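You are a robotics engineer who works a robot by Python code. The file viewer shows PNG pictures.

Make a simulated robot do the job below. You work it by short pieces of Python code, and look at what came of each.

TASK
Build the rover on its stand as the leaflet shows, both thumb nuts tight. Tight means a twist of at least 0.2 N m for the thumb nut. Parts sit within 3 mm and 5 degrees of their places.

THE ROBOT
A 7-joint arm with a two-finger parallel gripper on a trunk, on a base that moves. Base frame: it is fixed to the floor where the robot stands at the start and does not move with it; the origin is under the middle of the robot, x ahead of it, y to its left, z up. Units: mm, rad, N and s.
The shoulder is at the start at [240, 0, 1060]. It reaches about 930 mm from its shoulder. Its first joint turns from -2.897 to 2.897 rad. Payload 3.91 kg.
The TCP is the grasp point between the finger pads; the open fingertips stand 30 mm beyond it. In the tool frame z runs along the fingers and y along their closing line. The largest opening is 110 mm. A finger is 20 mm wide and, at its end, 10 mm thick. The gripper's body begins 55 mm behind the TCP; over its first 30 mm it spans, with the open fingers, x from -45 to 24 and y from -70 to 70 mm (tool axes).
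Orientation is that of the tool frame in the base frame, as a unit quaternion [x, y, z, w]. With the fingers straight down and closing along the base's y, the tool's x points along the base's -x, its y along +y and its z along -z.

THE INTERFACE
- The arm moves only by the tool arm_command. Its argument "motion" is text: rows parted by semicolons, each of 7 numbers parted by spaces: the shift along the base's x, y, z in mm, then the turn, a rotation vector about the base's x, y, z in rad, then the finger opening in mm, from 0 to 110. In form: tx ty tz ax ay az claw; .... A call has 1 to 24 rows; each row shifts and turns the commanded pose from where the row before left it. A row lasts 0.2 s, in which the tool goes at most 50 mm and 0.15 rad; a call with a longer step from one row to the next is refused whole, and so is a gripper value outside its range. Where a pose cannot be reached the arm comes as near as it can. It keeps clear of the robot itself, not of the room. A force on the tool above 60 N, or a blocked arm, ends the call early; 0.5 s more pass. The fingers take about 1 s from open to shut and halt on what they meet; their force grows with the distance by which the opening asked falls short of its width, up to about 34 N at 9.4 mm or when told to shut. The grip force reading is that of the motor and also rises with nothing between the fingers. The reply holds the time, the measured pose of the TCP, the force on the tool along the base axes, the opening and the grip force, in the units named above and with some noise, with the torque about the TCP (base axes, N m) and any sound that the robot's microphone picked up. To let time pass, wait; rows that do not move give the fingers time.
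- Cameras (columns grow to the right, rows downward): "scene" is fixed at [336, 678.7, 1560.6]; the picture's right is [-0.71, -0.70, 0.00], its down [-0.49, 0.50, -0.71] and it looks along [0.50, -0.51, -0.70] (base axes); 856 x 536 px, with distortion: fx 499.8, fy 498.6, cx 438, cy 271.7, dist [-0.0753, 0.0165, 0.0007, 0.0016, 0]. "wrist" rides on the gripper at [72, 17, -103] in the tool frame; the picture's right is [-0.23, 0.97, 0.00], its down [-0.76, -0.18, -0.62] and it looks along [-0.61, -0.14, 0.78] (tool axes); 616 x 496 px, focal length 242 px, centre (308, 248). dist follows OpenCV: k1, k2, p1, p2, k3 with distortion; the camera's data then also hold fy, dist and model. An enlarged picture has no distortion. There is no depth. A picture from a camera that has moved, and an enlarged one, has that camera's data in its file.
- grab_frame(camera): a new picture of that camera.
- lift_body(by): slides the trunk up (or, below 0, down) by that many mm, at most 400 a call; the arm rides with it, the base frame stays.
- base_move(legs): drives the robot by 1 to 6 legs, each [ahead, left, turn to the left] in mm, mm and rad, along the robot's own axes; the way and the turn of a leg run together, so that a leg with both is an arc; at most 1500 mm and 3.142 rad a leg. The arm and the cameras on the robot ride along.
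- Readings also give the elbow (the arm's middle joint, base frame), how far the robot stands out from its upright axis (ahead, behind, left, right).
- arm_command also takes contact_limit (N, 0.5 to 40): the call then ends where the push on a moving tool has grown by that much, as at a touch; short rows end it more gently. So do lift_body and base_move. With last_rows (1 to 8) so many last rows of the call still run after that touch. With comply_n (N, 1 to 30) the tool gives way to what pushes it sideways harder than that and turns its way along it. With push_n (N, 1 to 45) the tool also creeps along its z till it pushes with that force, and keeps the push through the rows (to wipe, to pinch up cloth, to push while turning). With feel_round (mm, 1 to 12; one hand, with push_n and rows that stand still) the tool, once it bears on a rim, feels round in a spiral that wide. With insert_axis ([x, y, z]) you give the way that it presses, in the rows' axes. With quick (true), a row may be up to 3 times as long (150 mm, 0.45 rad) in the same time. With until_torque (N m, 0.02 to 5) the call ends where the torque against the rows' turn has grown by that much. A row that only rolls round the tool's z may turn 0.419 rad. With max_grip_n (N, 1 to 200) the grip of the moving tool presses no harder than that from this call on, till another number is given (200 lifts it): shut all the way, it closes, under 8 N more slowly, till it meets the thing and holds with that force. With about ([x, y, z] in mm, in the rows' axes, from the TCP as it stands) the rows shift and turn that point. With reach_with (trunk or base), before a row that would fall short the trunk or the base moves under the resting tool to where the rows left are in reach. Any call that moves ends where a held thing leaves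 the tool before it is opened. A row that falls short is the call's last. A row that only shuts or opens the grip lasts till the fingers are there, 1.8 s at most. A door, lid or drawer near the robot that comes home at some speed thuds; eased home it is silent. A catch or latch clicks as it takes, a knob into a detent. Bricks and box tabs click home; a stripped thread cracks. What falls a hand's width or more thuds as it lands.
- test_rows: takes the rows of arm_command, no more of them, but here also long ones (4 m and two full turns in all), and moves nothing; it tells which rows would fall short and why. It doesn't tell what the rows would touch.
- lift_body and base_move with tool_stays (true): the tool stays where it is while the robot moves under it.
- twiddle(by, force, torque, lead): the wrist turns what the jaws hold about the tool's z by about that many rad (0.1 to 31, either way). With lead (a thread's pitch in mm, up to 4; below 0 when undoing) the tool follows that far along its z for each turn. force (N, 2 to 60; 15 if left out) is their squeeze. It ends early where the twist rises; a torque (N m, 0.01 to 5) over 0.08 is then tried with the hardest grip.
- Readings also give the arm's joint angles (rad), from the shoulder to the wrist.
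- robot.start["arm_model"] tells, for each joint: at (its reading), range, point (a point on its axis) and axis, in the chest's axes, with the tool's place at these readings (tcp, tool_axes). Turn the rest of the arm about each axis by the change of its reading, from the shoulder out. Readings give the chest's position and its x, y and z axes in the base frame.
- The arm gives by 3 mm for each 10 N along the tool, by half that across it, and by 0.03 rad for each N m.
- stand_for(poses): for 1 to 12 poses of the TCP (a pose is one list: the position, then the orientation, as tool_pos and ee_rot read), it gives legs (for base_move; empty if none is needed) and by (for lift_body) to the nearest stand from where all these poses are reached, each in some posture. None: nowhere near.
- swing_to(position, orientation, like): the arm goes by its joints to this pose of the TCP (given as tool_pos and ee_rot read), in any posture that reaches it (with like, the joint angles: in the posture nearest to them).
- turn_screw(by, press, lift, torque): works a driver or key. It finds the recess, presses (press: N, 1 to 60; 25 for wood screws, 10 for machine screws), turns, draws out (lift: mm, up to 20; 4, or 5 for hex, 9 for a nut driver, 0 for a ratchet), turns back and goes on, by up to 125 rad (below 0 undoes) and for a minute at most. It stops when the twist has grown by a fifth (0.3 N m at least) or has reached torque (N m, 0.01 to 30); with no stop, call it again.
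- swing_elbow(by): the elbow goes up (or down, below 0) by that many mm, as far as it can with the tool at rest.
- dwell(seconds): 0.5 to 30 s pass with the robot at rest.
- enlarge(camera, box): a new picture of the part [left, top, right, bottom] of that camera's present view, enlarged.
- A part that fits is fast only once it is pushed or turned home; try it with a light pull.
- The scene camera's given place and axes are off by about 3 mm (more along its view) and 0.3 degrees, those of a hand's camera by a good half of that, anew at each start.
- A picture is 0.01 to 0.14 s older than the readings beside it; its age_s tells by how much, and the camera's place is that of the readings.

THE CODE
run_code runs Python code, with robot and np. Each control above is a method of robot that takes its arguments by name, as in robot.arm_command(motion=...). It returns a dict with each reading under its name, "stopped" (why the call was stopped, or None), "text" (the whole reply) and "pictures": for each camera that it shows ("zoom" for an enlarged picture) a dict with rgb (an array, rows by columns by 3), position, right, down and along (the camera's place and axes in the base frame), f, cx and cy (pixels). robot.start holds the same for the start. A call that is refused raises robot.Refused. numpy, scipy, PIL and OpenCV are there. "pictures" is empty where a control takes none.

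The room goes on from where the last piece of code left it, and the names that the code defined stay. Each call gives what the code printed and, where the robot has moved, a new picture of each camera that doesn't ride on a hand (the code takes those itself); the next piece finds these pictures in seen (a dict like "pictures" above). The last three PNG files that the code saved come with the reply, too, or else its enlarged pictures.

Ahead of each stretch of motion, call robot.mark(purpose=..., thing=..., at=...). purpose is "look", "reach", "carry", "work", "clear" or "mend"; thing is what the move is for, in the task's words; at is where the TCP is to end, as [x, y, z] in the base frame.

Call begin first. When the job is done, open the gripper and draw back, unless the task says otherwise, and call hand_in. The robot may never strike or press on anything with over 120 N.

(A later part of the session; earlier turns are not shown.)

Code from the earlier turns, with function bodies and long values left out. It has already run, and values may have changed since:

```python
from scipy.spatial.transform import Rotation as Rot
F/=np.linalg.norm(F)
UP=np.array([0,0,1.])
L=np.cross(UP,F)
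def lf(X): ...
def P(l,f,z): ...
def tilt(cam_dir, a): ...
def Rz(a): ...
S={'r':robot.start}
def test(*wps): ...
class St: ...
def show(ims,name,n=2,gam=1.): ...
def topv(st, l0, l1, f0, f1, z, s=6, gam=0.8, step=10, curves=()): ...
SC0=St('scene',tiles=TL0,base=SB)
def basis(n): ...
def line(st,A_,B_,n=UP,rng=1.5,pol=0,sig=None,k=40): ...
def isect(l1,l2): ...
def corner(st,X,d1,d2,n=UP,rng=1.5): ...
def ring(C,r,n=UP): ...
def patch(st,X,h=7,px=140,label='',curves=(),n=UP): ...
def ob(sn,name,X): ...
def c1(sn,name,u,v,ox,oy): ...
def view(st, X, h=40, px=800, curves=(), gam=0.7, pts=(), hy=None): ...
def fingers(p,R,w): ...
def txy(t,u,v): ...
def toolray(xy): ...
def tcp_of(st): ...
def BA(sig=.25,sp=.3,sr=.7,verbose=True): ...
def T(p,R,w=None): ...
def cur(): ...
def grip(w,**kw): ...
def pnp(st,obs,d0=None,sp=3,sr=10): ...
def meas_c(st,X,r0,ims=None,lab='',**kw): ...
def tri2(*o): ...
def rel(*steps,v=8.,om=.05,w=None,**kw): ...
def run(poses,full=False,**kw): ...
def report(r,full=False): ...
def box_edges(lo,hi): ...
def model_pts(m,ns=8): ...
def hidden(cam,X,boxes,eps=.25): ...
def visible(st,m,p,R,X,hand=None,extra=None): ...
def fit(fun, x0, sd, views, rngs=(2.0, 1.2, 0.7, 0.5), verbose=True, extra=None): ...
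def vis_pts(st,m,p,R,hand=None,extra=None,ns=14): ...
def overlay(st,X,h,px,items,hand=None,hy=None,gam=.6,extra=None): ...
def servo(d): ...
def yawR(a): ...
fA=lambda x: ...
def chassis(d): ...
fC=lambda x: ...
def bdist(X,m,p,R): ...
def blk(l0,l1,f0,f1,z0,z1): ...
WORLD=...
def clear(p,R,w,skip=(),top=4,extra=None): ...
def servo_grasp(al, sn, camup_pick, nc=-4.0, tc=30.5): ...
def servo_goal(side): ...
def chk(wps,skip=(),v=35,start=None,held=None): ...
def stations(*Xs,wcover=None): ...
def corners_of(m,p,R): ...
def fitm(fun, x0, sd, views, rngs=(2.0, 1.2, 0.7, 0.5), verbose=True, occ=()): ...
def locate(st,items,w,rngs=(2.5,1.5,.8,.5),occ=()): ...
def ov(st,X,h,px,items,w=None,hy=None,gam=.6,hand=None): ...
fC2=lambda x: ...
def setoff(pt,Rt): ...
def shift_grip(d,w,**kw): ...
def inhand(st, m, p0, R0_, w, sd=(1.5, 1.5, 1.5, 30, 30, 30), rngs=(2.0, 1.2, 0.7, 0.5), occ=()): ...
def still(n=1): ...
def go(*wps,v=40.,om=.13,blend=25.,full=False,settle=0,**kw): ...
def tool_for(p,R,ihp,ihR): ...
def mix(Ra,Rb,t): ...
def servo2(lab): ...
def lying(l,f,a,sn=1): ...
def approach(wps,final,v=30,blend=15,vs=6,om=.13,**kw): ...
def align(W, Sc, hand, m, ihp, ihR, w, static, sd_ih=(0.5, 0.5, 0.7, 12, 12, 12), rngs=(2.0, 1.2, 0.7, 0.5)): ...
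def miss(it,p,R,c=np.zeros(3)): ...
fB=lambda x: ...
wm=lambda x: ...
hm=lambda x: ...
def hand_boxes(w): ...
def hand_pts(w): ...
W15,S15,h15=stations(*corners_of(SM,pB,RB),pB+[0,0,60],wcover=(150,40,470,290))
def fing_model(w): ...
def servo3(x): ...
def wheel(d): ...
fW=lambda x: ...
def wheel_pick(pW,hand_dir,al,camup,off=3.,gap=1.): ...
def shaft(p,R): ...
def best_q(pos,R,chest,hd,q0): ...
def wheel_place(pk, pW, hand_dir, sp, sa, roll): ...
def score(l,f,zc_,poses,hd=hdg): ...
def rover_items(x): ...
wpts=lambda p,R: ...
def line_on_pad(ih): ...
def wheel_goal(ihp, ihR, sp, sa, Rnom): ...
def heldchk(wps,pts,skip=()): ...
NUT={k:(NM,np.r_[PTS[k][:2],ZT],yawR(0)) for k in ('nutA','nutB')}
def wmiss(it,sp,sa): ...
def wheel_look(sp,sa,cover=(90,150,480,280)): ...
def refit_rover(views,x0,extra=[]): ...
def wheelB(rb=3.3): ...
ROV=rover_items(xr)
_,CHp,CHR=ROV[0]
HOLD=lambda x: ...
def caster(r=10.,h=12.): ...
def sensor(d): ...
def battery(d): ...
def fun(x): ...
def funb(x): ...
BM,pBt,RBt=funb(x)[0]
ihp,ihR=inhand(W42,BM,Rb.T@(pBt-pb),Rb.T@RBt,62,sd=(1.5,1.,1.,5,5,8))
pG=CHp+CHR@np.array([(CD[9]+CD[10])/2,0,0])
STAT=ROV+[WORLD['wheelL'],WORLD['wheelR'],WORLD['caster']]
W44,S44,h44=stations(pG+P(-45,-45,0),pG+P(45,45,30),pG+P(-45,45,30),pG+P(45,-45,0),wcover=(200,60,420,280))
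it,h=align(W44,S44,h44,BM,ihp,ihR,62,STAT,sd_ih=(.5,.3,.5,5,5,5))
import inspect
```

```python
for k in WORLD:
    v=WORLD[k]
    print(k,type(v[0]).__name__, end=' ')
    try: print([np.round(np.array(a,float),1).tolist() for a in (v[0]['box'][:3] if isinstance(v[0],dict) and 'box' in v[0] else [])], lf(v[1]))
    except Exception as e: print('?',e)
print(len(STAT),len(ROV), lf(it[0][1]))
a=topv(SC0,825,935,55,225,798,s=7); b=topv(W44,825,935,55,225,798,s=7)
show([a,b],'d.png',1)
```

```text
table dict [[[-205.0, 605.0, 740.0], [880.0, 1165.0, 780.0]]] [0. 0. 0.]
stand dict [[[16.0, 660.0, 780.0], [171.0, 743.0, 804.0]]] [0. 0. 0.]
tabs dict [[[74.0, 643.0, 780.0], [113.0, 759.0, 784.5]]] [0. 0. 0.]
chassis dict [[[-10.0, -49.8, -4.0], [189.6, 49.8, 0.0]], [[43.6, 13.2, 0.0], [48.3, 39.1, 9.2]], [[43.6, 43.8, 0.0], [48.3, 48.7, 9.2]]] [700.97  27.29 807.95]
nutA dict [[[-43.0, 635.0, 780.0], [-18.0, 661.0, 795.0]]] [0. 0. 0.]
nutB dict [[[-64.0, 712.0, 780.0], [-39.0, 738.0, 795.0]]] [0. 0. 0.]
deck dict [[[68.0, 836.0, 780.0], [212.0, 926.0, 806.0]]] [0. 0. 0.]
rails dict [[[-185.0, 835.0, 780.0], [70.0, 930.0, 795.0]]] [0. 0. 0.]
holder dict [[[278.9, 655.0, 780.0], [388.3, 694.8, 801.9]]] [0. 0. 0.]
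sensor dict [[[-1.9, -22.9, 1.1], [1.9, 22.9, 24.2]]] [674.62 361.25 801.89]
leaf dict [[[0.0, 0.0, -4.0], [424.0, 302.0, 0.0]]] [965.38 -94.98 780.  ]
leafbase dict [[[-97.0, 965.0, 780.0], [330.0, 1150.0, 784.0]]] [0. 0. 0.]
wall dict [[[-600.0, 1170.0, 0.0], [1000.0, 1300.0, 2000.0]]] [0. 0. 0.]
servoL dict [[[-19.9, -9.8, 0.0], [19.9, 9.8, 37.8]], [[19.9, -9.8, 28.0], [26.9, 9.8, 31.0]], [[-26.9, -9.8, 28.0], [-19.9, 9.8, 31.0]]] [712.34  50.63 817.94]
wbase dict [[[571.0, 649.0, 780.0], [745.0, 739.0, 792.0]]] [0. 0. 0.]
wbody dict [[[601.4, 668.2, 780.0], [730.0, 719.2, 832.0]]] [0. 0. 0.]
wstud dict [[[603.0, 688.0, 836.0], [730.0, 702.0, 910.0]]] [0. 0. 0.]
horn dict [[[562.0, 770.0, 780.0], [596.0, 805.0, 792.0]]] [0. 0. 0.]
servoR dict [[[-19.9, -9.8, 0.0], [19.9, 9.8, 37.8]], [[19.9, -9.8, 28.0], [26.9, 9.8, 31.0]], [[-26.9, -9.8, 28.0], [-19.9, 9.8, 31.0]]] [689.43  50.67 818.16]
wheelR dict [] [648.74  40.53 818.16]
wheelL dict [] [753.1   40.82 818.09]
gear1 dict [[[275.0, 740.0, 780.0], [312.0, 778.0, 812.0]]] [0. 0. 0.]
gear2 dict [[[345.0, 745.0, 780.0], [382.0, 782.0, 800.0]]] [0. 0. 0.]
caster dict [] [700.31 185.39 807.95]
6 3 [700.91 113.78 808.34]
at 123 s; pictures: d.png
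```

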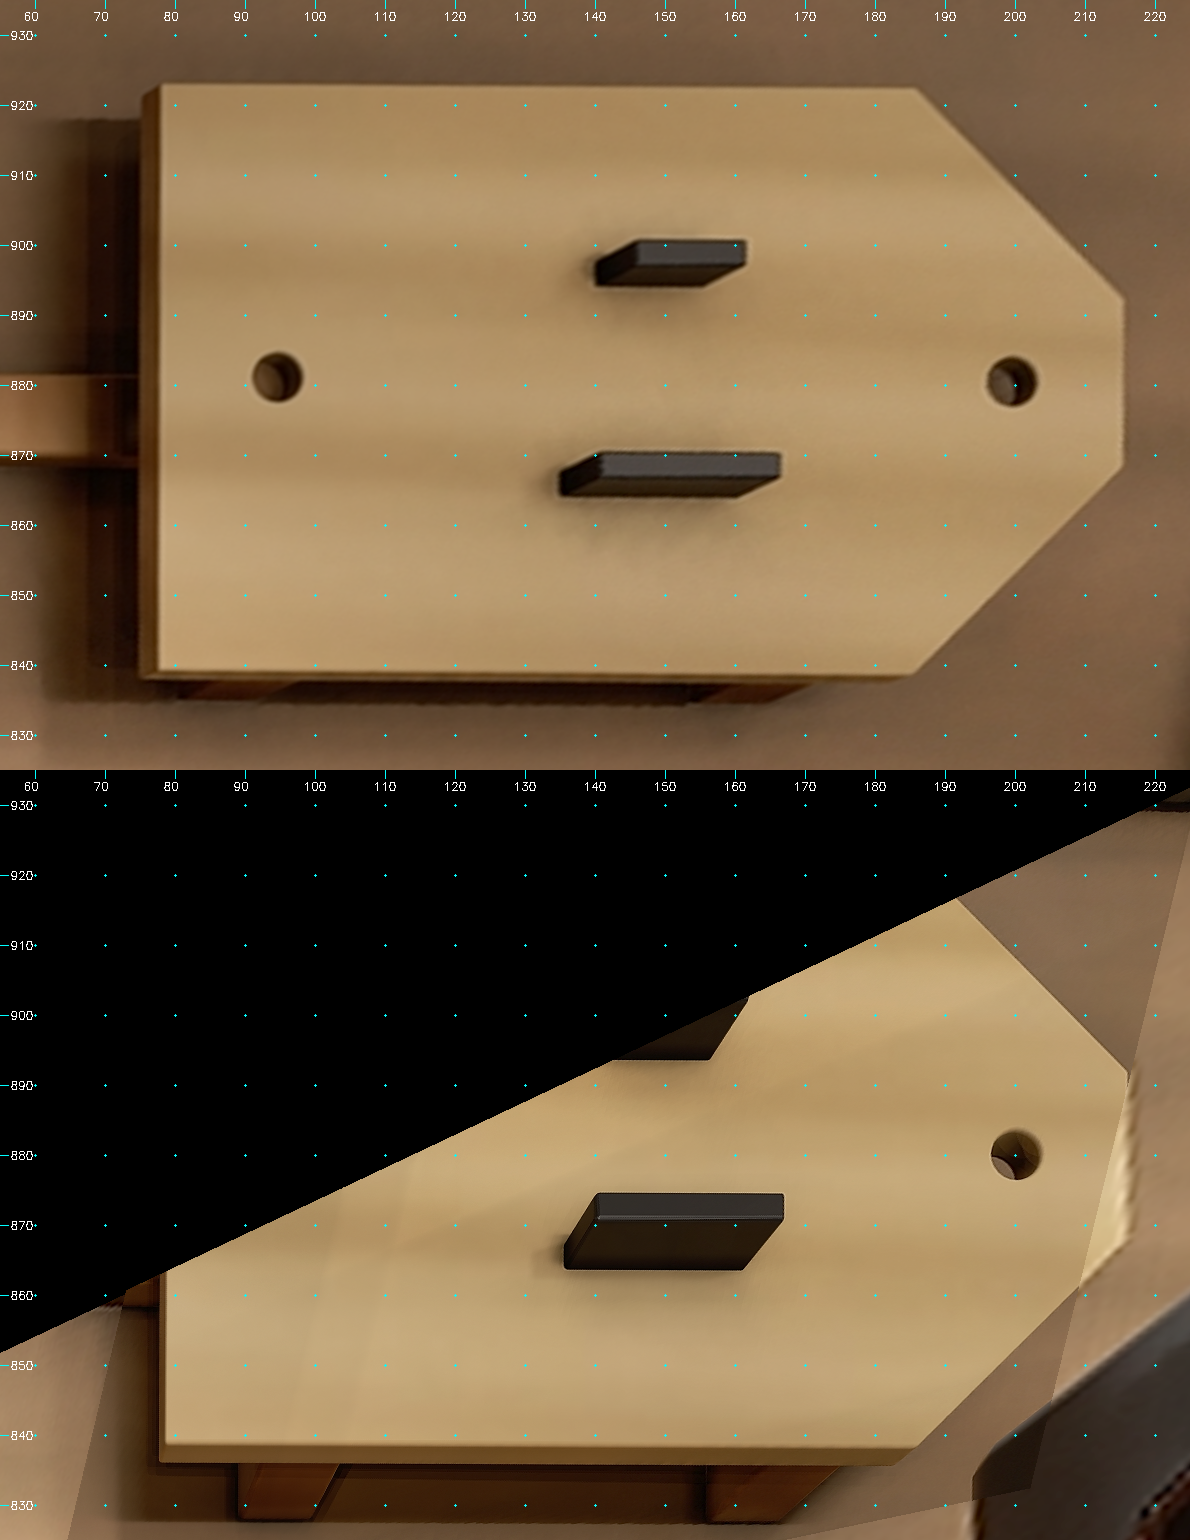

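```python
WORLD['battery']=it[0]; BATT=it[0]
def deck_model(d):
    xr,xf,xc,hw,hf,th,hr, hy,ht,hh, n0,n1,f0,f1,sp=d
    poly=[(xr,-hw),(xc,-hw),(xf,-hf),(xf,hf),(xc,hw),(xr,hw)]
    seg=[((*poly[i],0),(*poly[(i+1)%6],0)) for i in range(6)]
    seg+=[((*poly[i],-th),(*poly[(i+1)%6],-th)) for i in range(6)]
    occ=[((xr+.1,-hw+.1,-th+.05),(xc,hw-.1,-.05))]
    for k in range(10):
        xa=xc+(xf-xc)*k/10; xb=xc+(xf-xc)*(k+1)/10; y=hw+(hf-hw)*(k+1)/10-.1
        occ.append(((xa-.5,-y,-th+.05),(xb-.1,y,-.05)))
    return dict(box=[((n0,-hy-ht,0),(n1,-hy+ht,hh)),((f0,hy-ht,0),(f1,hy+ht,hh))],seg=seg,circ=[((0,0,0),hr),((sp,0,0),hr)],occ=occ)
d0=np.array([-16.5,121,91.5,42,12,3,3.6, 15.1,1.7,8, 40.3,66,45.5,61,105.05])
def fun(x): return [(deck_model(x[4:]),P(x[0],x[1],x[2]),yawR(x[3]))]
x=fitm(fun,np.r_[881,94.7,798,-.005,d0],[2,2,2,.02]+[1]*5+[.5,.4,.6,.4,1.5,1,1,1,1,.1],[(SC0,None),(W44,None),(W15,None)],rngs=(2,1.2,.7,.5))
DD=x[4:]; DM=deck_model(DD); DK=fun(x)[0]
c=DK[1]+DK[2]@[52,0,0]
show([ov(s_,c,85,700,[DK],hy=60) for s_ in (SC0,W44,W15)],'d.png',2)
print(BATT[0]['box'])
```

```text
fit [881.01  94.66 797.9   -0.01 -16.85 120.94  91.6   42.    11.9    3.34   3.52  15.07   1.82   7.1   40.47  65.76  45.31  60.59 105.05] n [249, 126, 192] med 0.09 
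  sd [0.11 0.14 0.06 0.   0.19 0.25 0.44 0.1  0.36 0.12 0.09 0.08 0.08 0.12 0.22 0.27 0.24 0.28 0.09]
[((np.float64(-28.632035344891637), np.float64(-30.79661872370209), 0), (np.float64(28.632035344891637), np.float64(30.79661872370209), np.float64(13.211829550350624)))]
at 123 s; pictures: d.png
```

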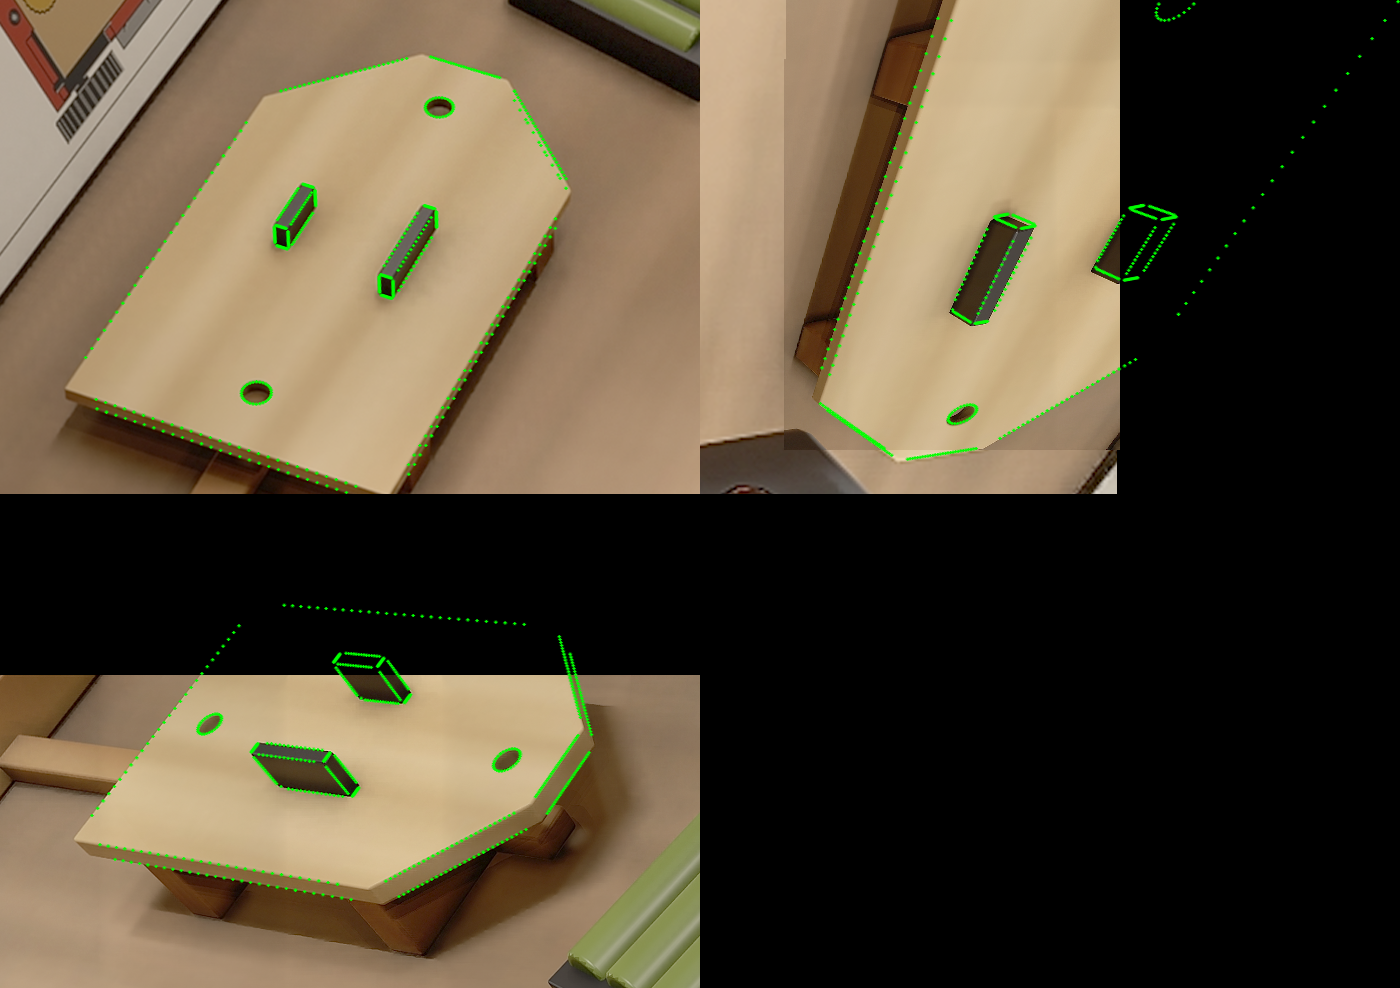

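```python
a=topv(SC0,815,875,70,225,780,s=7,gam=.5); b=topv(W44,815,875,70,225,780,s=7,gam=.5); c_=topv(W15,815,875,70,225,780,s=7,gam=.5)
show([a,b,c_],'d.png',1)
WORLD['deck']=DK
RV=tilt(-F,0)
Rg=Rz(0)@DK[2]@yawR(0).T@RV
pg=DK[1]+DK[2]@[47,0,-3.34-4.5+30]
print(lf(pg), lf(cur()[0]), clear(pg,Rg,100), clear(pg,Rg,104))
print(lf(CHp), Rot.from_matrix(CHR@yawR(0).T).as_rotvec()*1000, lf(ROV[0][1]), Rot.from_matrix(ROV[0][2]@yawR(0).T).as_rotvec()*1000)
```

```text
[880.7  141.66 820.06] [699.77 113.58 841.  ] [(8.1, 'deck', [-7.0, -50.0, 24.0]), (9.8, 'table', [-10.0, 50.0, 30.0]), (21.1, 'leaf', [-10.0, 60.0, 30.0]), (24.9, 'leafbase', [10.0, 60.0, 30.0])] [(9.8, 'table', [-10.0, 52.0, 30.0]), (10.1, 'deck', [10.0, -52.0, 24.0]), (19.4, 'leaf', [-10.0, 62.0, 30.0]), (23.0, 'leafbase', [10.0, 62.0, 30.0])]
[700.97  27.29 807.95] [ 0.    0.   -4.16] [700.97  27.29 807.95] [ 0.    0.   -4.16]
at 123 s; pictures: d.png
```

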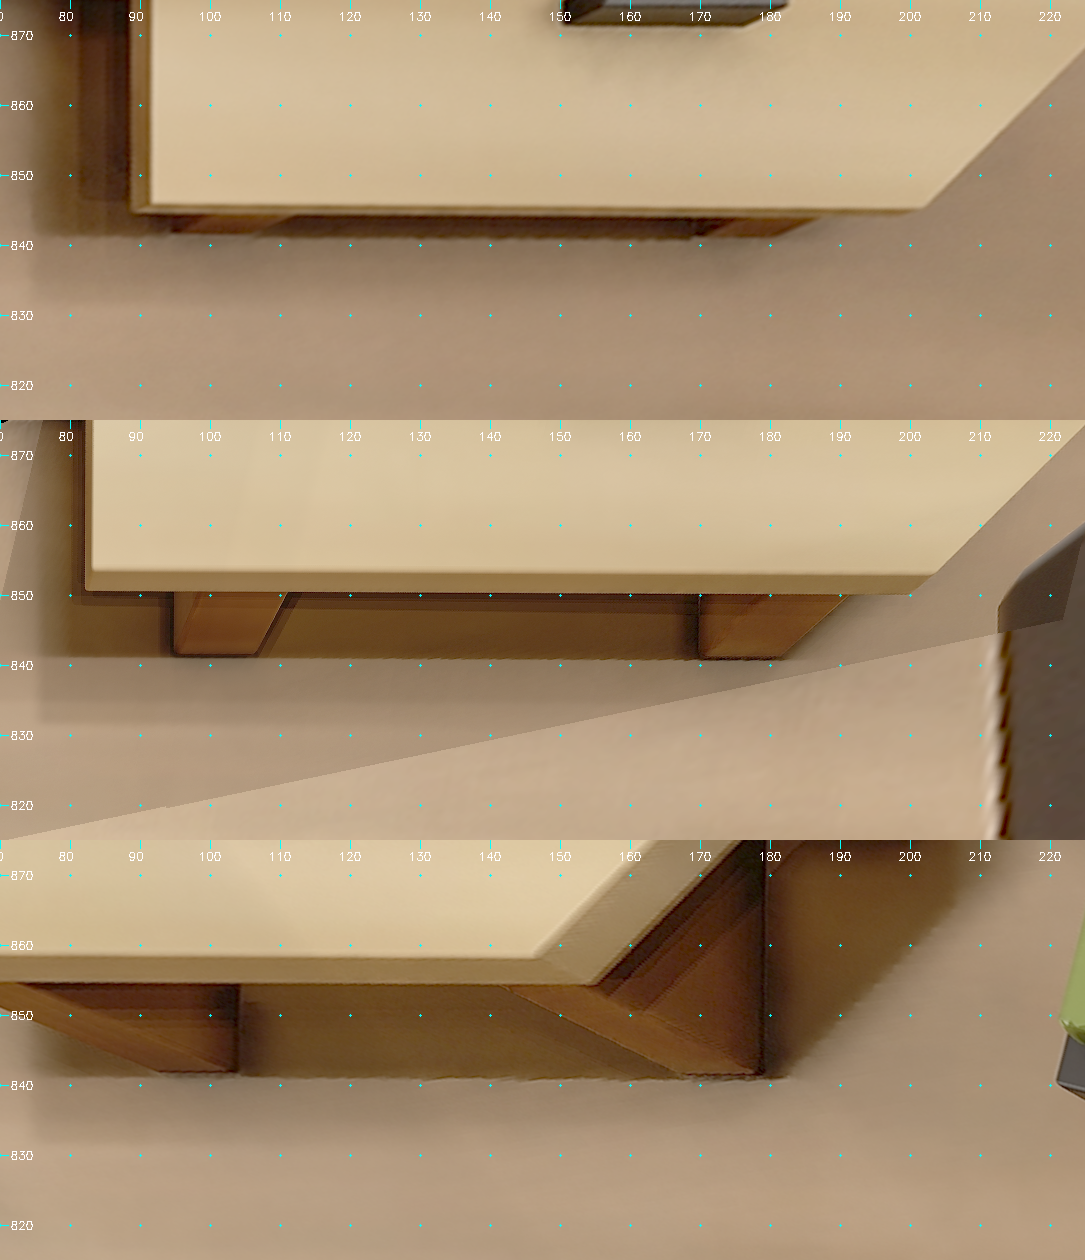

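```python
p0,R0_=cur()
wps=[T(p0+UP*30,R0_,74),T(P(770,125,872),Rg,95),T(pg+UP*42,Rg,100)]
fin=[T(pg+UP*14,Rg,100)]
chk(wps+fin,skip=('battery','chassis','stand'),start=(S['cp'],S['cR'],72))
chk(wps+fin,skip=[k for k in WORLD if k not in('battery','chassis')],start=(S['cp']+UP*12,S['cR'],72))
test(*wps,*fin,T(pg,Rg,100))
robot.mark(purpose='clear',thing='battery',at=(p0+UP*30).tolist())
grip(72)
robot.mark(purpose='reach',thing='deck',at=pg.tolist())
approach(wps,fin,v=38,blend=14,vs=10)
W50,Sc50,hand=stations(DK[1]+DK[2]@[-17,42,0],DK[1]+DK[2]@[-17,-42,0],DK[1]+DK[2]@[121,42,0],DK[1]+DK[2]@[121,-42,0])
pt,Rt=locate(W50,[DK],100)
show([ov(W50,DK[1]+DK[2]@[45,0,0],85,800,[DK],w=100)],'d.png',1)
```

```text
min clearance (9.9, 'deck', [10.0, -50.0, 30.0], [883.0, 143.0, 835.0])
min clearance (8.0, 'battery', [-10.0, 36.0, 30.0], [702.0, 115.0, 860.0])
every row is in reach
t 123.3 lf [700.5 113.8 842.7] err lf [-1.27 -1.29  0.4 ] rerr [-3.24 -1.18 10.59] 
 F(lf) [-0.04  0.09  0.  ] T [-0.01 -0.01 -0.02] w 72.3 g 0.1 q [1.059, 1.702, -2.014, 2.396, -1.819, 1.178, -0.22] 
  {'mean force': [0.13, 0.31, 0.03]} 
t 126.4 lf [881.67 141.79 835.7 ] err lf [-1.04 -1.36  0.34] rerr [-4.15 -1.64  9.02] 
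 F(lf) [-0.21 -0.83  0.4 ] T [ 0.   -0.01  0.03] w 99.6 g 0.2 q [0.869, 1.641, -1.944, 1.796, -1.585, 1.192, -0.653] 
  {} 
cam tcp - cmd [-1.19 -0.7  -0.06] [-2.78 -1.42  7.44]
fit [-0.63 -0.69 -0.15  0.33 -1.19  0.68] n [255] med 0.09 
  sd [0.35 0.37 0.21 2.12 2.03 1.82]
true tcp [880.92 141.62 834.96] - cmd [-1.79 -1.54 -0.4 ] [-2.51 -0.88  6.17]
at 126 s; pictures: scene, d.png
```

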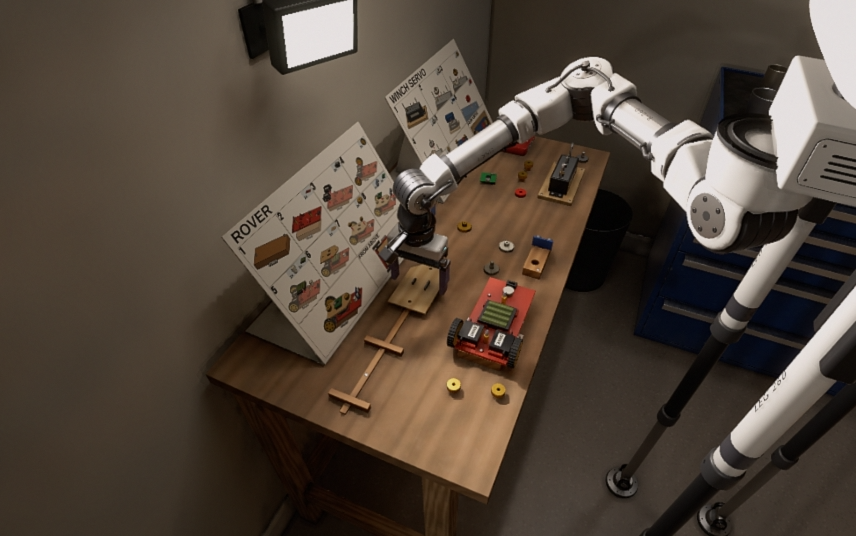

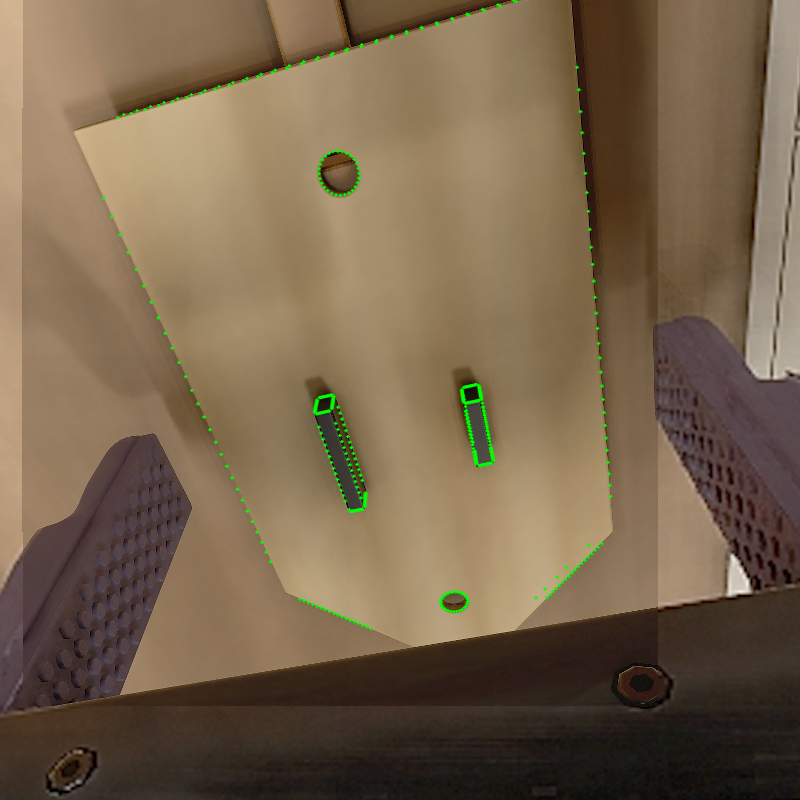

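```python
setoff(pt,Rt)
go(T(pg,Rg,94),v=9,om=.05,blend=2,contact_limit=8)
grip(0,max_grip_n=25)
W51,Sc51,hand=stations(DK[1]+DK[2]@[-17,42,0],DK[1]+DK[2]@[-17,-42,0],DK[1]+DK[2]@[121,42,0],DK[1]+DK[2]@[121,-42,0])
pt,Rt=tcp_of(W51); w_=S['r']['width']
ihp,ihR=inhand(W51,DM,Rt.T@(DK[1]-pt),Rt.T@DK[2],w_)
print(ihp,Rot.from_matrix(ihR@(RV.T@yawR(0)).T).as_rotvec()*1000)
show([ov(W51,DK[1]+DK[2]@[45,0,0],85,800,[(DM,pt+Rt@ihp,Rt@ihR)],w=w_)],'d.png',1)
```

```text
t 128.0 lf [879.4  143.49 819.8 ] err lf [-3.09  0.3  -0.65] rerr [-5.79  1.41  6.97] 
 F(lf) [ 0.73  0.07 -1.1 ] T [-0.03  0.03  0.03] w 93.8 g 0.2 q [0.866, 1.621, -1.967, 1.789, -1.607, 1.175, -0.653] 
  {} 
t 129.2 lf [879.69 144.14 819.9 ] err lf [-2.8   0.94 -0.55] rerr [-4.15  0.26  6.97] 
 F(lf) [-0.17 -0.39  0.1 ] T [ 0.01  0.01 -0.01] w 83.2 g 20.7 q [0.867, 1.621, -1.967, 1.789, -1.607, 1.173, -0.654] 
  {'mean force': [0.04, -0.05, -0.01]} 
cam tcp - cmd [-2.38  0.75 -0.67] [-3.61 -1.23  7.25]
fit [-0.19 -0.67  0.42 -2.99  2.63 -2.54] n [222] med 0.10 
  sd [0.09 0.12 0.45 8.66 8.25 2.55]
[49.12 -0.04 22.25] [-3.05  3.78 -1.46]
at 129 s; pictures: scene, d.png
```

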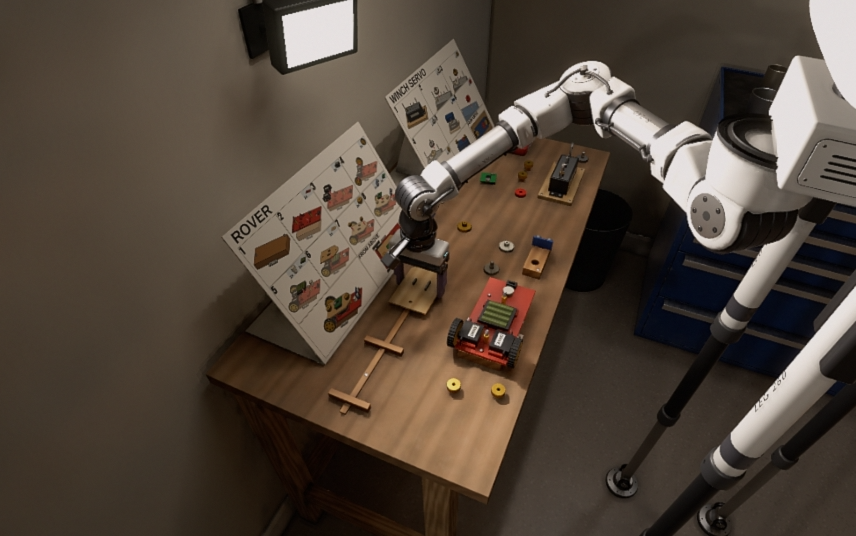

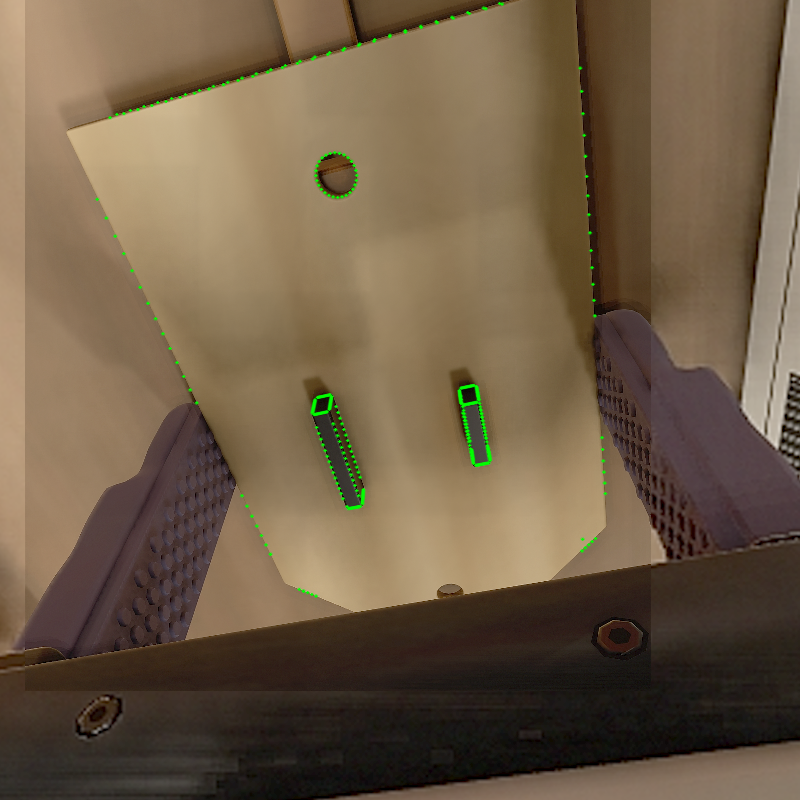

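```python
S['off']=P(-1.3,-1.1,-0.6); S['roff']=np.array([-3,-1,8.5])/1000
DG=(CHp+CHR@[23,0,22.5+3.34],CHR)
pt_,Rt_=tool_for(*DG,ihp,ihR); print(lf(pt_))
p0,R0_=cur()
wps=[T(p0+UP*30,R0_),T(P(830,125,888),Rt_),T(pt_+UP*36,Rt_)]
fin=[T(pt_+UP*16.5,Rt_)]
pts=np.array([ihp+ihR@[x_,y_,-3.34] for x_ in np.linspace(-17,121,24) for y_ in np.linspace(-42,42,15)])
heldchk(wps+fin,pts,skip=('deck','rails','table'))
heldchk(wps+fin,pts,skip=('deck','rails','table','chassis'))
chk(wps+fin,skip=('deck',),start=(S['cp'],S['cR'],84))
test(*[(p,R,0) for p,R,w in wps+fin],T(pt_,Rt_,0))
robot.mark(purpose='carry',thing='deck',at=pt_.tolist())
approach(wps,fin,v=32,blend=15,vs=7)
W52,Sc52,hand=stations(CHp+CHR@[-20,66,20],CHp+CHR@[-20,-66,20],CHp+CHR@[190,50,0],CHp+CHR@[190,-50,0],CHp+CHR@[140,42,45],CHp+CHR@[0,42,45],CHp+CHR@[0,-42,45])
print([ (len(s_[0].get('box',[])),lf(s_[1]).round(1).tolist()) for s_ in STAT])
it,hand=align(W52,Sc52,hand,DM,ihp,ihR,w_,STAT+[BATT],sd_ih=(.3,.3,.6,9,9,4))
miss(it[0],*DG); miss(it[0],*DG,c=np.array([105,0,0.]))
show([ov(W52,DG[0]+DG[1]@[35,0,10],85,750,it,w=w_),ov(Sc52,DG[0]+DG[1]@[55,0,0],110,750,it,hand=hand)],'d.png',2)
```

```text
[700.7   99.33 856.22]
held clearance (3.8, 'chassis', [702.0, 100.0, 873.0])
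held clearance (9.6, 'wheelL', [702.0, 100.0, 873.0])
min clearance (15.1, 'table', [-10.0, -52.0, 30.0], [882.0, 143.0, 826.0])
every row is in reach
t 132.3 lf [701.34 100.51 873.9 ] err lf [-0.66  0.08  0.58] rerr [-1.67 -0.24  8.48] 
 F(lf) [ 0.25 -0.65  0.  ] T [-0.04  0.02 -0.03] w 83.2 g 20.6 q [1.038, 1.761, -1.93, 2.421, -1.717, 1.192, -0.197] 
  {} 
cam tcp - cmd [-1.62  0.44  2.23] [ 2.36 -3.45  8.17]
[(18, [701.0, 27.3, 808.0]), (3, [712.3, 50.6, 817.9]), (3, [689.4, 50.7, 818.2]), (0, [753.1, 40.8, 818.1]), (0, [648.7, 40.5, 818.2]), (0, [700.3, 185.4, 808.0])]
fit [ 0.02 -0.99  1.92 -1.1  -1.3  -0.44  0.02  0.06  0.25  0.73 -4.71  0.17] n [701, 714] med 0.15 
  sd [0.31 0.29 0.25 1.99 1.68 1.26 0.09 0.1  0.25 5.14 3.76 1.89]
true tcp - cmd [-1.88  0.93  0.19] [ 1.11 -2.31  7.7 ]
part - goal (l,f,z) [-0.43  1.93 17.21] rot (l,f,z) mrad [-1.34  1.93 -0.96]
part - goal (l,f,z) [-0.53  1.93 17.35] rot (l,f,z) mrad [-1.34  1.93 -0.96]
at 132 s; pictures: scene, d.png
```

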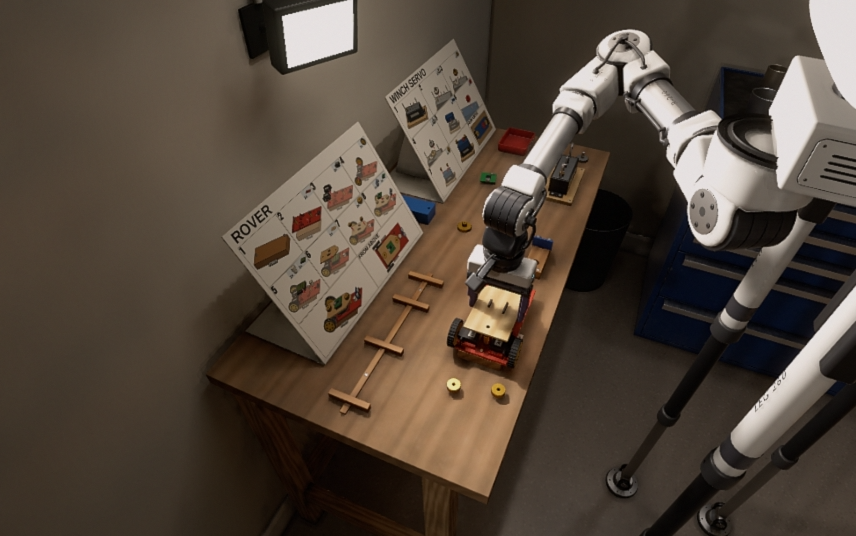

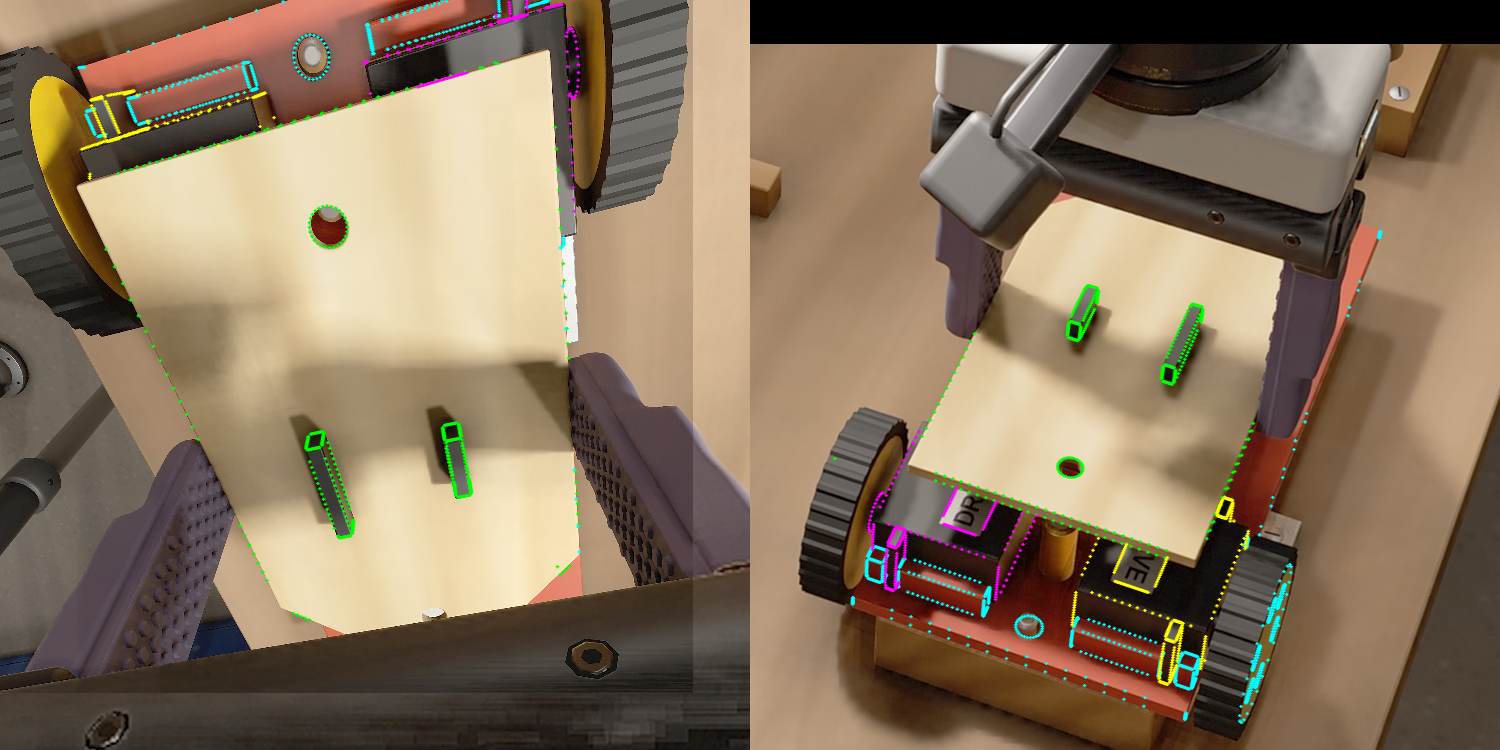

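```python
def ring(c,r,n=40): 
    th=np.linspace(0,2*np.pi,n); return np.array(c)+r*(np.cos(th)[:,None]*F+np.sin(th)[:,None]*L)
s1=CHp+CHR@[23,0,35.05]; s2=CHp+CHR@[128.05,0,35.05]
show([view(W52,s1,8,600,curves=[ring(s1,2),ring(it[0][1],3.52)]),view(W52,s1,8,600)],'d.png',2)
```

```text
at 132 s; pictures: d.png
```

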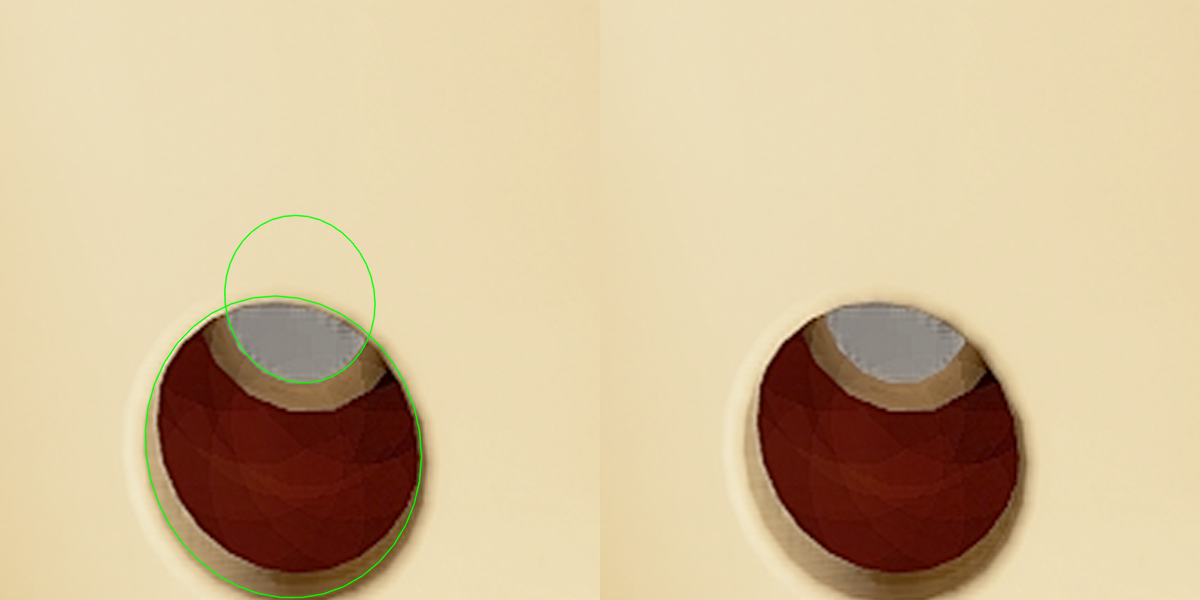

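```python
rel(P(0.4,-1.7,-3.4),v=4,contact_limit=5)
def meas_deck():
    W,Sc,hand=stations(CHp+CHR@[-20,66,20],CHp+CHR@[-20,-66,20],CHp+CHR@[190,50,0],CHp+CHR@[190,-50,0],CHp+CHR@[140,42,45],CHp+CHR@[0,42,45],CHp+CHR@[0,-42,45])
    it,hand=align(W,Sc,hand,DM,ihp,ihR,w_,STAT+[BATT],sd_ih=(.3,.3,.6,9,9,4))
    miss(it[0],*DG); miss(it[0],*DG,c=np.array([105,0,0.]))
    show([view(W,s1,8,400,curves=[ring(s1,2),ring(it[0][1],3.52)]),view(W,s2,8,400,curves=[ring(s2,2),ring(it[0][1]+it[0][2]@[105.05,0,0],3.52)]),view(Sc,s1,12,400)],'d.png',3)
    return W,Sc,it,hand
W53,Sc53,it,hand=meas_deck()
```

```text
t 133.1 lf [701.75  99.17 871.1 ] err lf [-0.65  0.44  1.18] rerr [-0.03 -1.38  8.48] 
 F(lf) [ 1.04  0.08 -0.5 ] T [0.02 0.01 0.  ] w 83.2 g 20.6 q [1.03, 1.754, -1.941, 2.417, -1.728, 1.19, -0.19] 
  {} 
cam tcp - cmd [-0.47 -0.37  0.67] [ 0.38 -2.68  8.48]
fit [-0.9   0.43  1.46 -1.57 -1.24 -0.72 -0.    0.1   0.12 -0.44 -2.66  0.83] n [653, 712] med 0.15 
  sd [0.31 0.3  0.24 2.05 1.75 1.31 0.09 0.1  0.24 5.11 3.81 1.89]
true tcp - cmd [-1.83  0.75 -0.08] [-1.36 -1.47  8.27]
part - goal (l,f,z) [ 0.    0.13 13.56] rot (l,f,z) mrad [-1.3   1.46 -1.06]
part - goal (l,f,z) [-0.11  0.13 13.7 ] rot (l,f,z) mrad [-1.3   1.46 -1.06]
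at 133 s; pictures: scene, d.png
```

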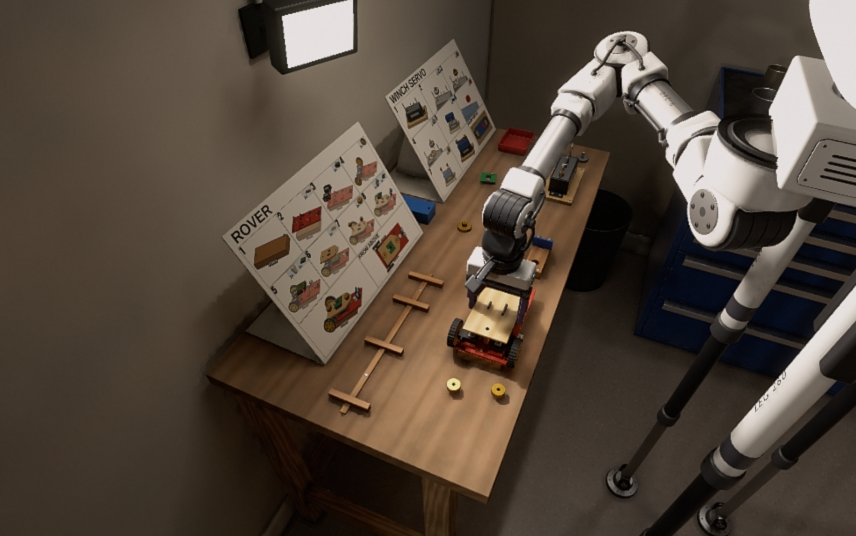

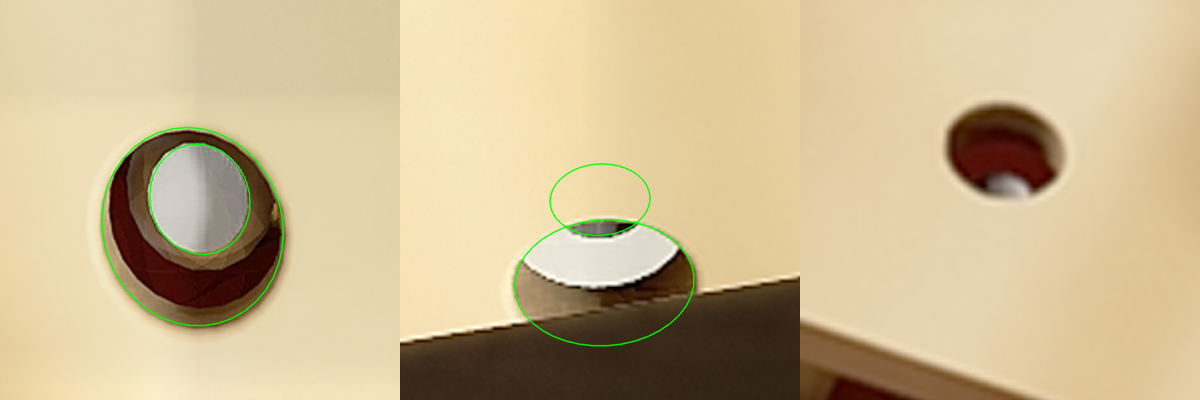

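```python
rel(P(0,0,-16),v=2.8,contact_limit=5)
W54,Sc54,it,hand=meas_deck()
```

```text
t 135.2 lf [701.71  97.87 856.5 ] err lf [-0.69 -0.86 -0.6 ] rerr [-1.18 -3.02  8.48] 
 F(lf) [ 0.12 -0.6   0.7 ] T [ 0.01 -0.05  0.02] w 83.2 g 20.7 q [1.014, 1.73, -1.979, 2.403, -1.77, 1.18, -0.178] 
  {'stopped in row 8': "the force on the tool changed by as much as was asked; the commanded pose now lies on the row's line, as far along as the tool got"} stopped in row 8: the force on the tool changed by as much as was asked; the commanded pose now lies on the row's line, as far along as the tool got
cam tcp - cmd [-1.85 -1.69 -0.93] [ 0.62 -2.2   9.56]
fit [ 0.71  0.36  1.58 -1.86 -0.11  0.13  0.02  0.06  0.25  0.07 -4.41  0.55] n [695, 637] med 0.15 
  sd [0.29 0.26 0.21 1.94 1.72 1.33 0.09 0.1  0.24 5.19 3.87 2.  ]
true tcp - cmd [-1.51 -0.11 -1.8 ] [-1.23 -2.44  9.39]
part - goal (l,f,z) [ 0.25 -0.76 -1.12] rot (l,f,z) mrad [-3.27  1.88  0.35]
part - goal (l,f,z) [ 0.29 -0.76 -0.78] rot (l,f,z) mrad [-3.27  1.88  0.35]
at 135 s; pictures: scene, d.png
```

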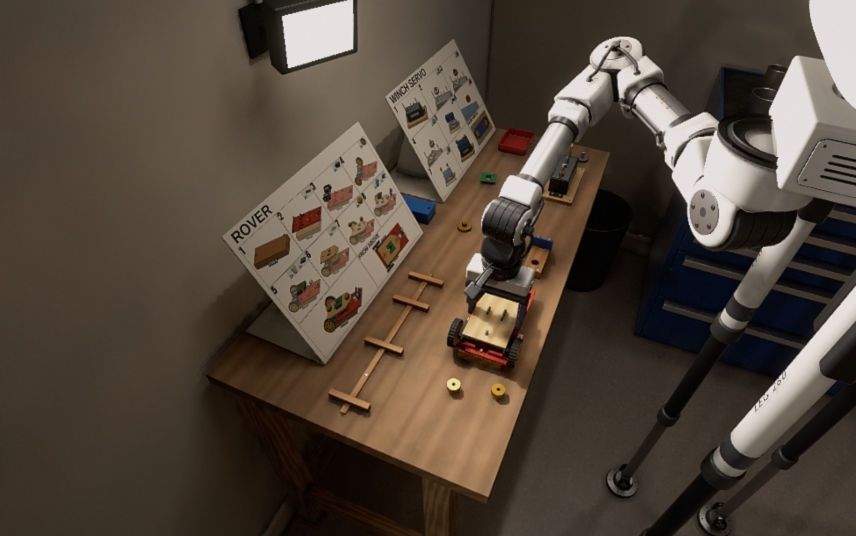

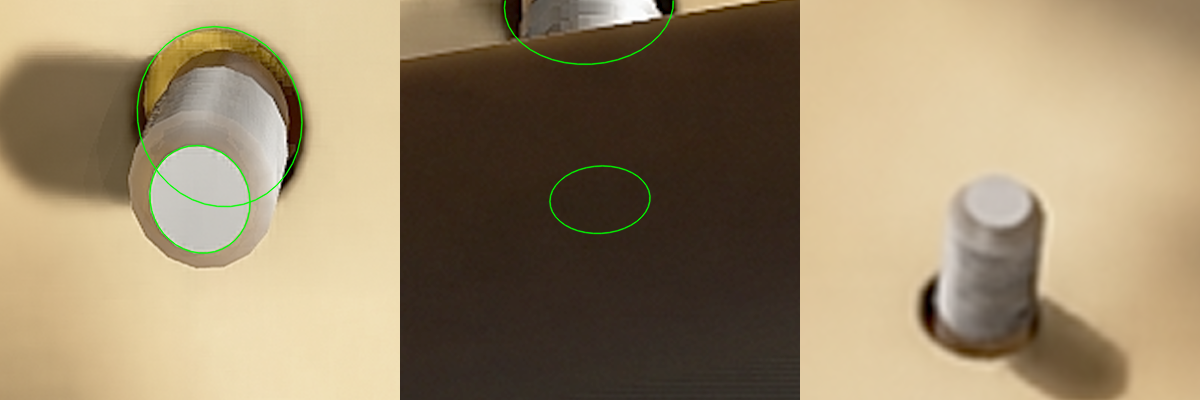

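```python
DECK=it[0]; WORLD['deck']=DECK
p0,R0_=cur()
RVc=CHR@yawR(0).T@RV
pn=NUT['nutB'][1]+UP*(3.3+30)
wps=[T(p0+UP*36,R0_,94),T(P(715,10,895),RVc,60),T(pn+UP*58,RVc,42)]
fin=[T(pn+UP*15,RVc,42)]
chk(wps+fin,skip=('deck',),start=(S['cp'],S['cR'],94))
chk(wps+fin,skip=[k for k in WORLD if k!='deck'],start=(S['cp'],S['cR'],94))
test(*wps,*fin,T(pn,RVc,42),T(pn+UP*75,RVc,42),T(s1+UP*50,RVc,42))
print(robot.start['arm_model'])
```

```text
min clearance (8.2, 'nutB', [-10.0, 21.0, 30.0], [726.0, -50.0, 829.0])
min clearance (4.9, 'deck', [10.0, -47.0, 30.0], [702.0, 99.0, 863.0])
every row is in reach
{'at': [0.55676, 1.90747, -0.9355, 2.09038, -0.93131, 1.89892, -1.38614], 'range': [[-2.86234, 2.86234], [-1.15192, 2.16421], [-2.56563, 2.56563], [0.03491, 2.56563], [-2.86234, 2.86234], [-2.00713, 2.00713], [-3.00197, 3.00197]], 'point': [[100.0, 0.0, 100.0], [100.0, 0.0, 0.0], [186.5, -53.9, 35.7], [397.6, -151.8, 138.7], [406.7, -46.1, 195.7], [364.3, 181.8, 274.6], [364.3, 181.8, 204.6]], 'axis': [[0.0, 0.0, -1.0], [-0.5284, -0.849, 0.0], [0.8013, -0.4988, 0.3303], [-0.5393, -0.3633, 0.7597], [-0.1732, 0.9307, 0.3222], [-0.9831, -0.183, 0.0001], [-0.0001, -0.0001, -1.0]], 'slides': [False, False, False, False, False, False, False], 'tcp': [364.3, 181.8, 69.6], 'tool_axes': [[-1.0, 0.0007, 0.0001], [0.0007, 1.0, -0.0001], [-0.0001, -0.0001, -1.0]]}
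at 135 s; pictures: scene
```

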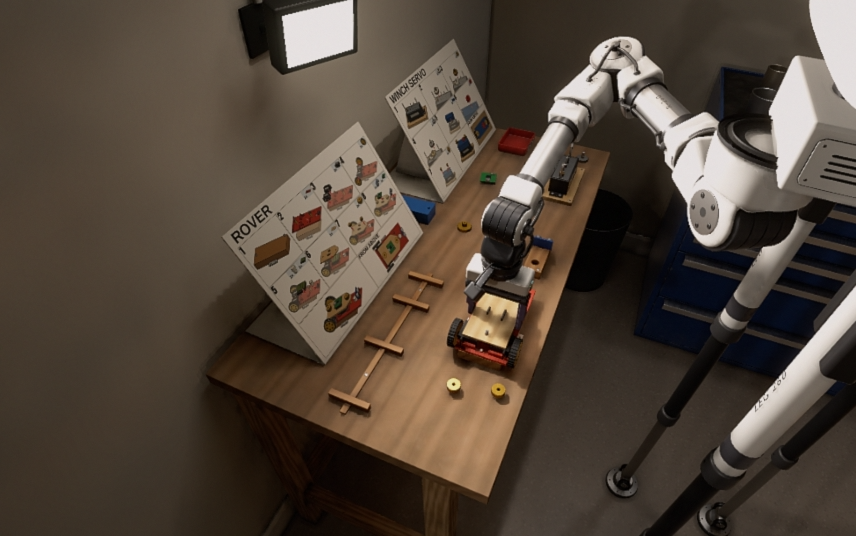

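```python
robot.mark(purpose='clear',thing='deck',at=(p0+UP*36).tolist())
grip(94)
robot.mark(purpose='reach',thing='thumb nut',at=pn.tolist())
approach(wps,fin,v=36,blend=14,vs=10)
W55,Sc55,hand=stations(NUT['nutB'][1]+P(-20,-20,0),NUT['nutB'][1]+P(20,20,15),NUT['nutA'][1]+P(-14,0,15),CHp+CHR@[-10,50,0],CHp+CHR@[-10,-50,0],CHp+CHR@[20,0,30])
Sc55.around([CHp+CHR@[200,60,0],CHp+CHR@[200,-60,0],CHp+CHR@[-20,70,20],CHp+CHR@[-20,-70,20],s2+UP*10],m=10)
# deck as it lies now
def fun(x): return [(DM,DG[0]+P(x[0],x[1],x[2]),yawR(x[3])@Rot.from_rotvec([x[4],x[5],0]).as_matrix())]
x=fitm(fun,[0,0,-1,-.004,0,0],[1,1,1,.01,.01,.01],[(Sc55,hand)],occ=STAT); DECK=fun(x)[0]; WORLD['deck']=DECK
pt,Rt=locate(W55,[NUT['nutB'],NUT['nutA']]+STAT,42)
c=NUT['nutB'][1]
show([view(W55,c+UP*8,30,700,curves=[ring(c+UP*15.08,3.32),ring(c+UP*15.08,12.5)]),ov(Sc55,DG[0]+DG[1]@[55,0,0],110,700,[DECK]+STAT,hand=hand)],'d.png',2)
```

```text
t 136.0 lf [701.62  97.83 856.5 ] err lf [-0.78 -0.9  -0.6 ] rerr [-1.18 -3.02  8.48] 
 F(lf) [-0.46  0.36 -0.4 ] T [-0.01 -0.   -0.01] w 93.9 g 0.0 q [1.014, 1.73, -1.979, 2.403, -1.77, 1.182, -0.178] 
  {'mean force': [0.13, -0.09, -0.16]} 
t 138.9 lf [727.48 -49.75 827.1 ] err lf [ 1.37  0.64 -1.8 ] rerr [-3.5   1.79  4.24] 
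 F(lf) [-0.06 -0.13 -0.1 ] T [-0.01 -0.01 -0.02] w 42.5 g 0.0 q [0.532, 1.618, -1.974, 2.168, -1.765, 1.21, 0.087] 
  {} 
cam tcp - cmd [ 0.06 -1.76 -3.6 ] [-1.71 -0.18  6.17]
fit [ 0.4  -0.59 -1.41 -0.01  0.   -0.  ] n [120] med 0.04 
  sd [0.26 0.63 0.78 0.   0.01 0.  ]
fit [-0.72  1.42 -0.64 -1.12 -0.83 -0.4 ] n [52] med 0.04 
  sd [0.4  0.41 0.57 2.35 2.3  2.03]
true tcp [725.18 -51.54 826.76] - cmd [-0.93 -1.14 -2.14] [-2.94  0.57  5.97]
at 139 s; pictures: scene, d.png
```

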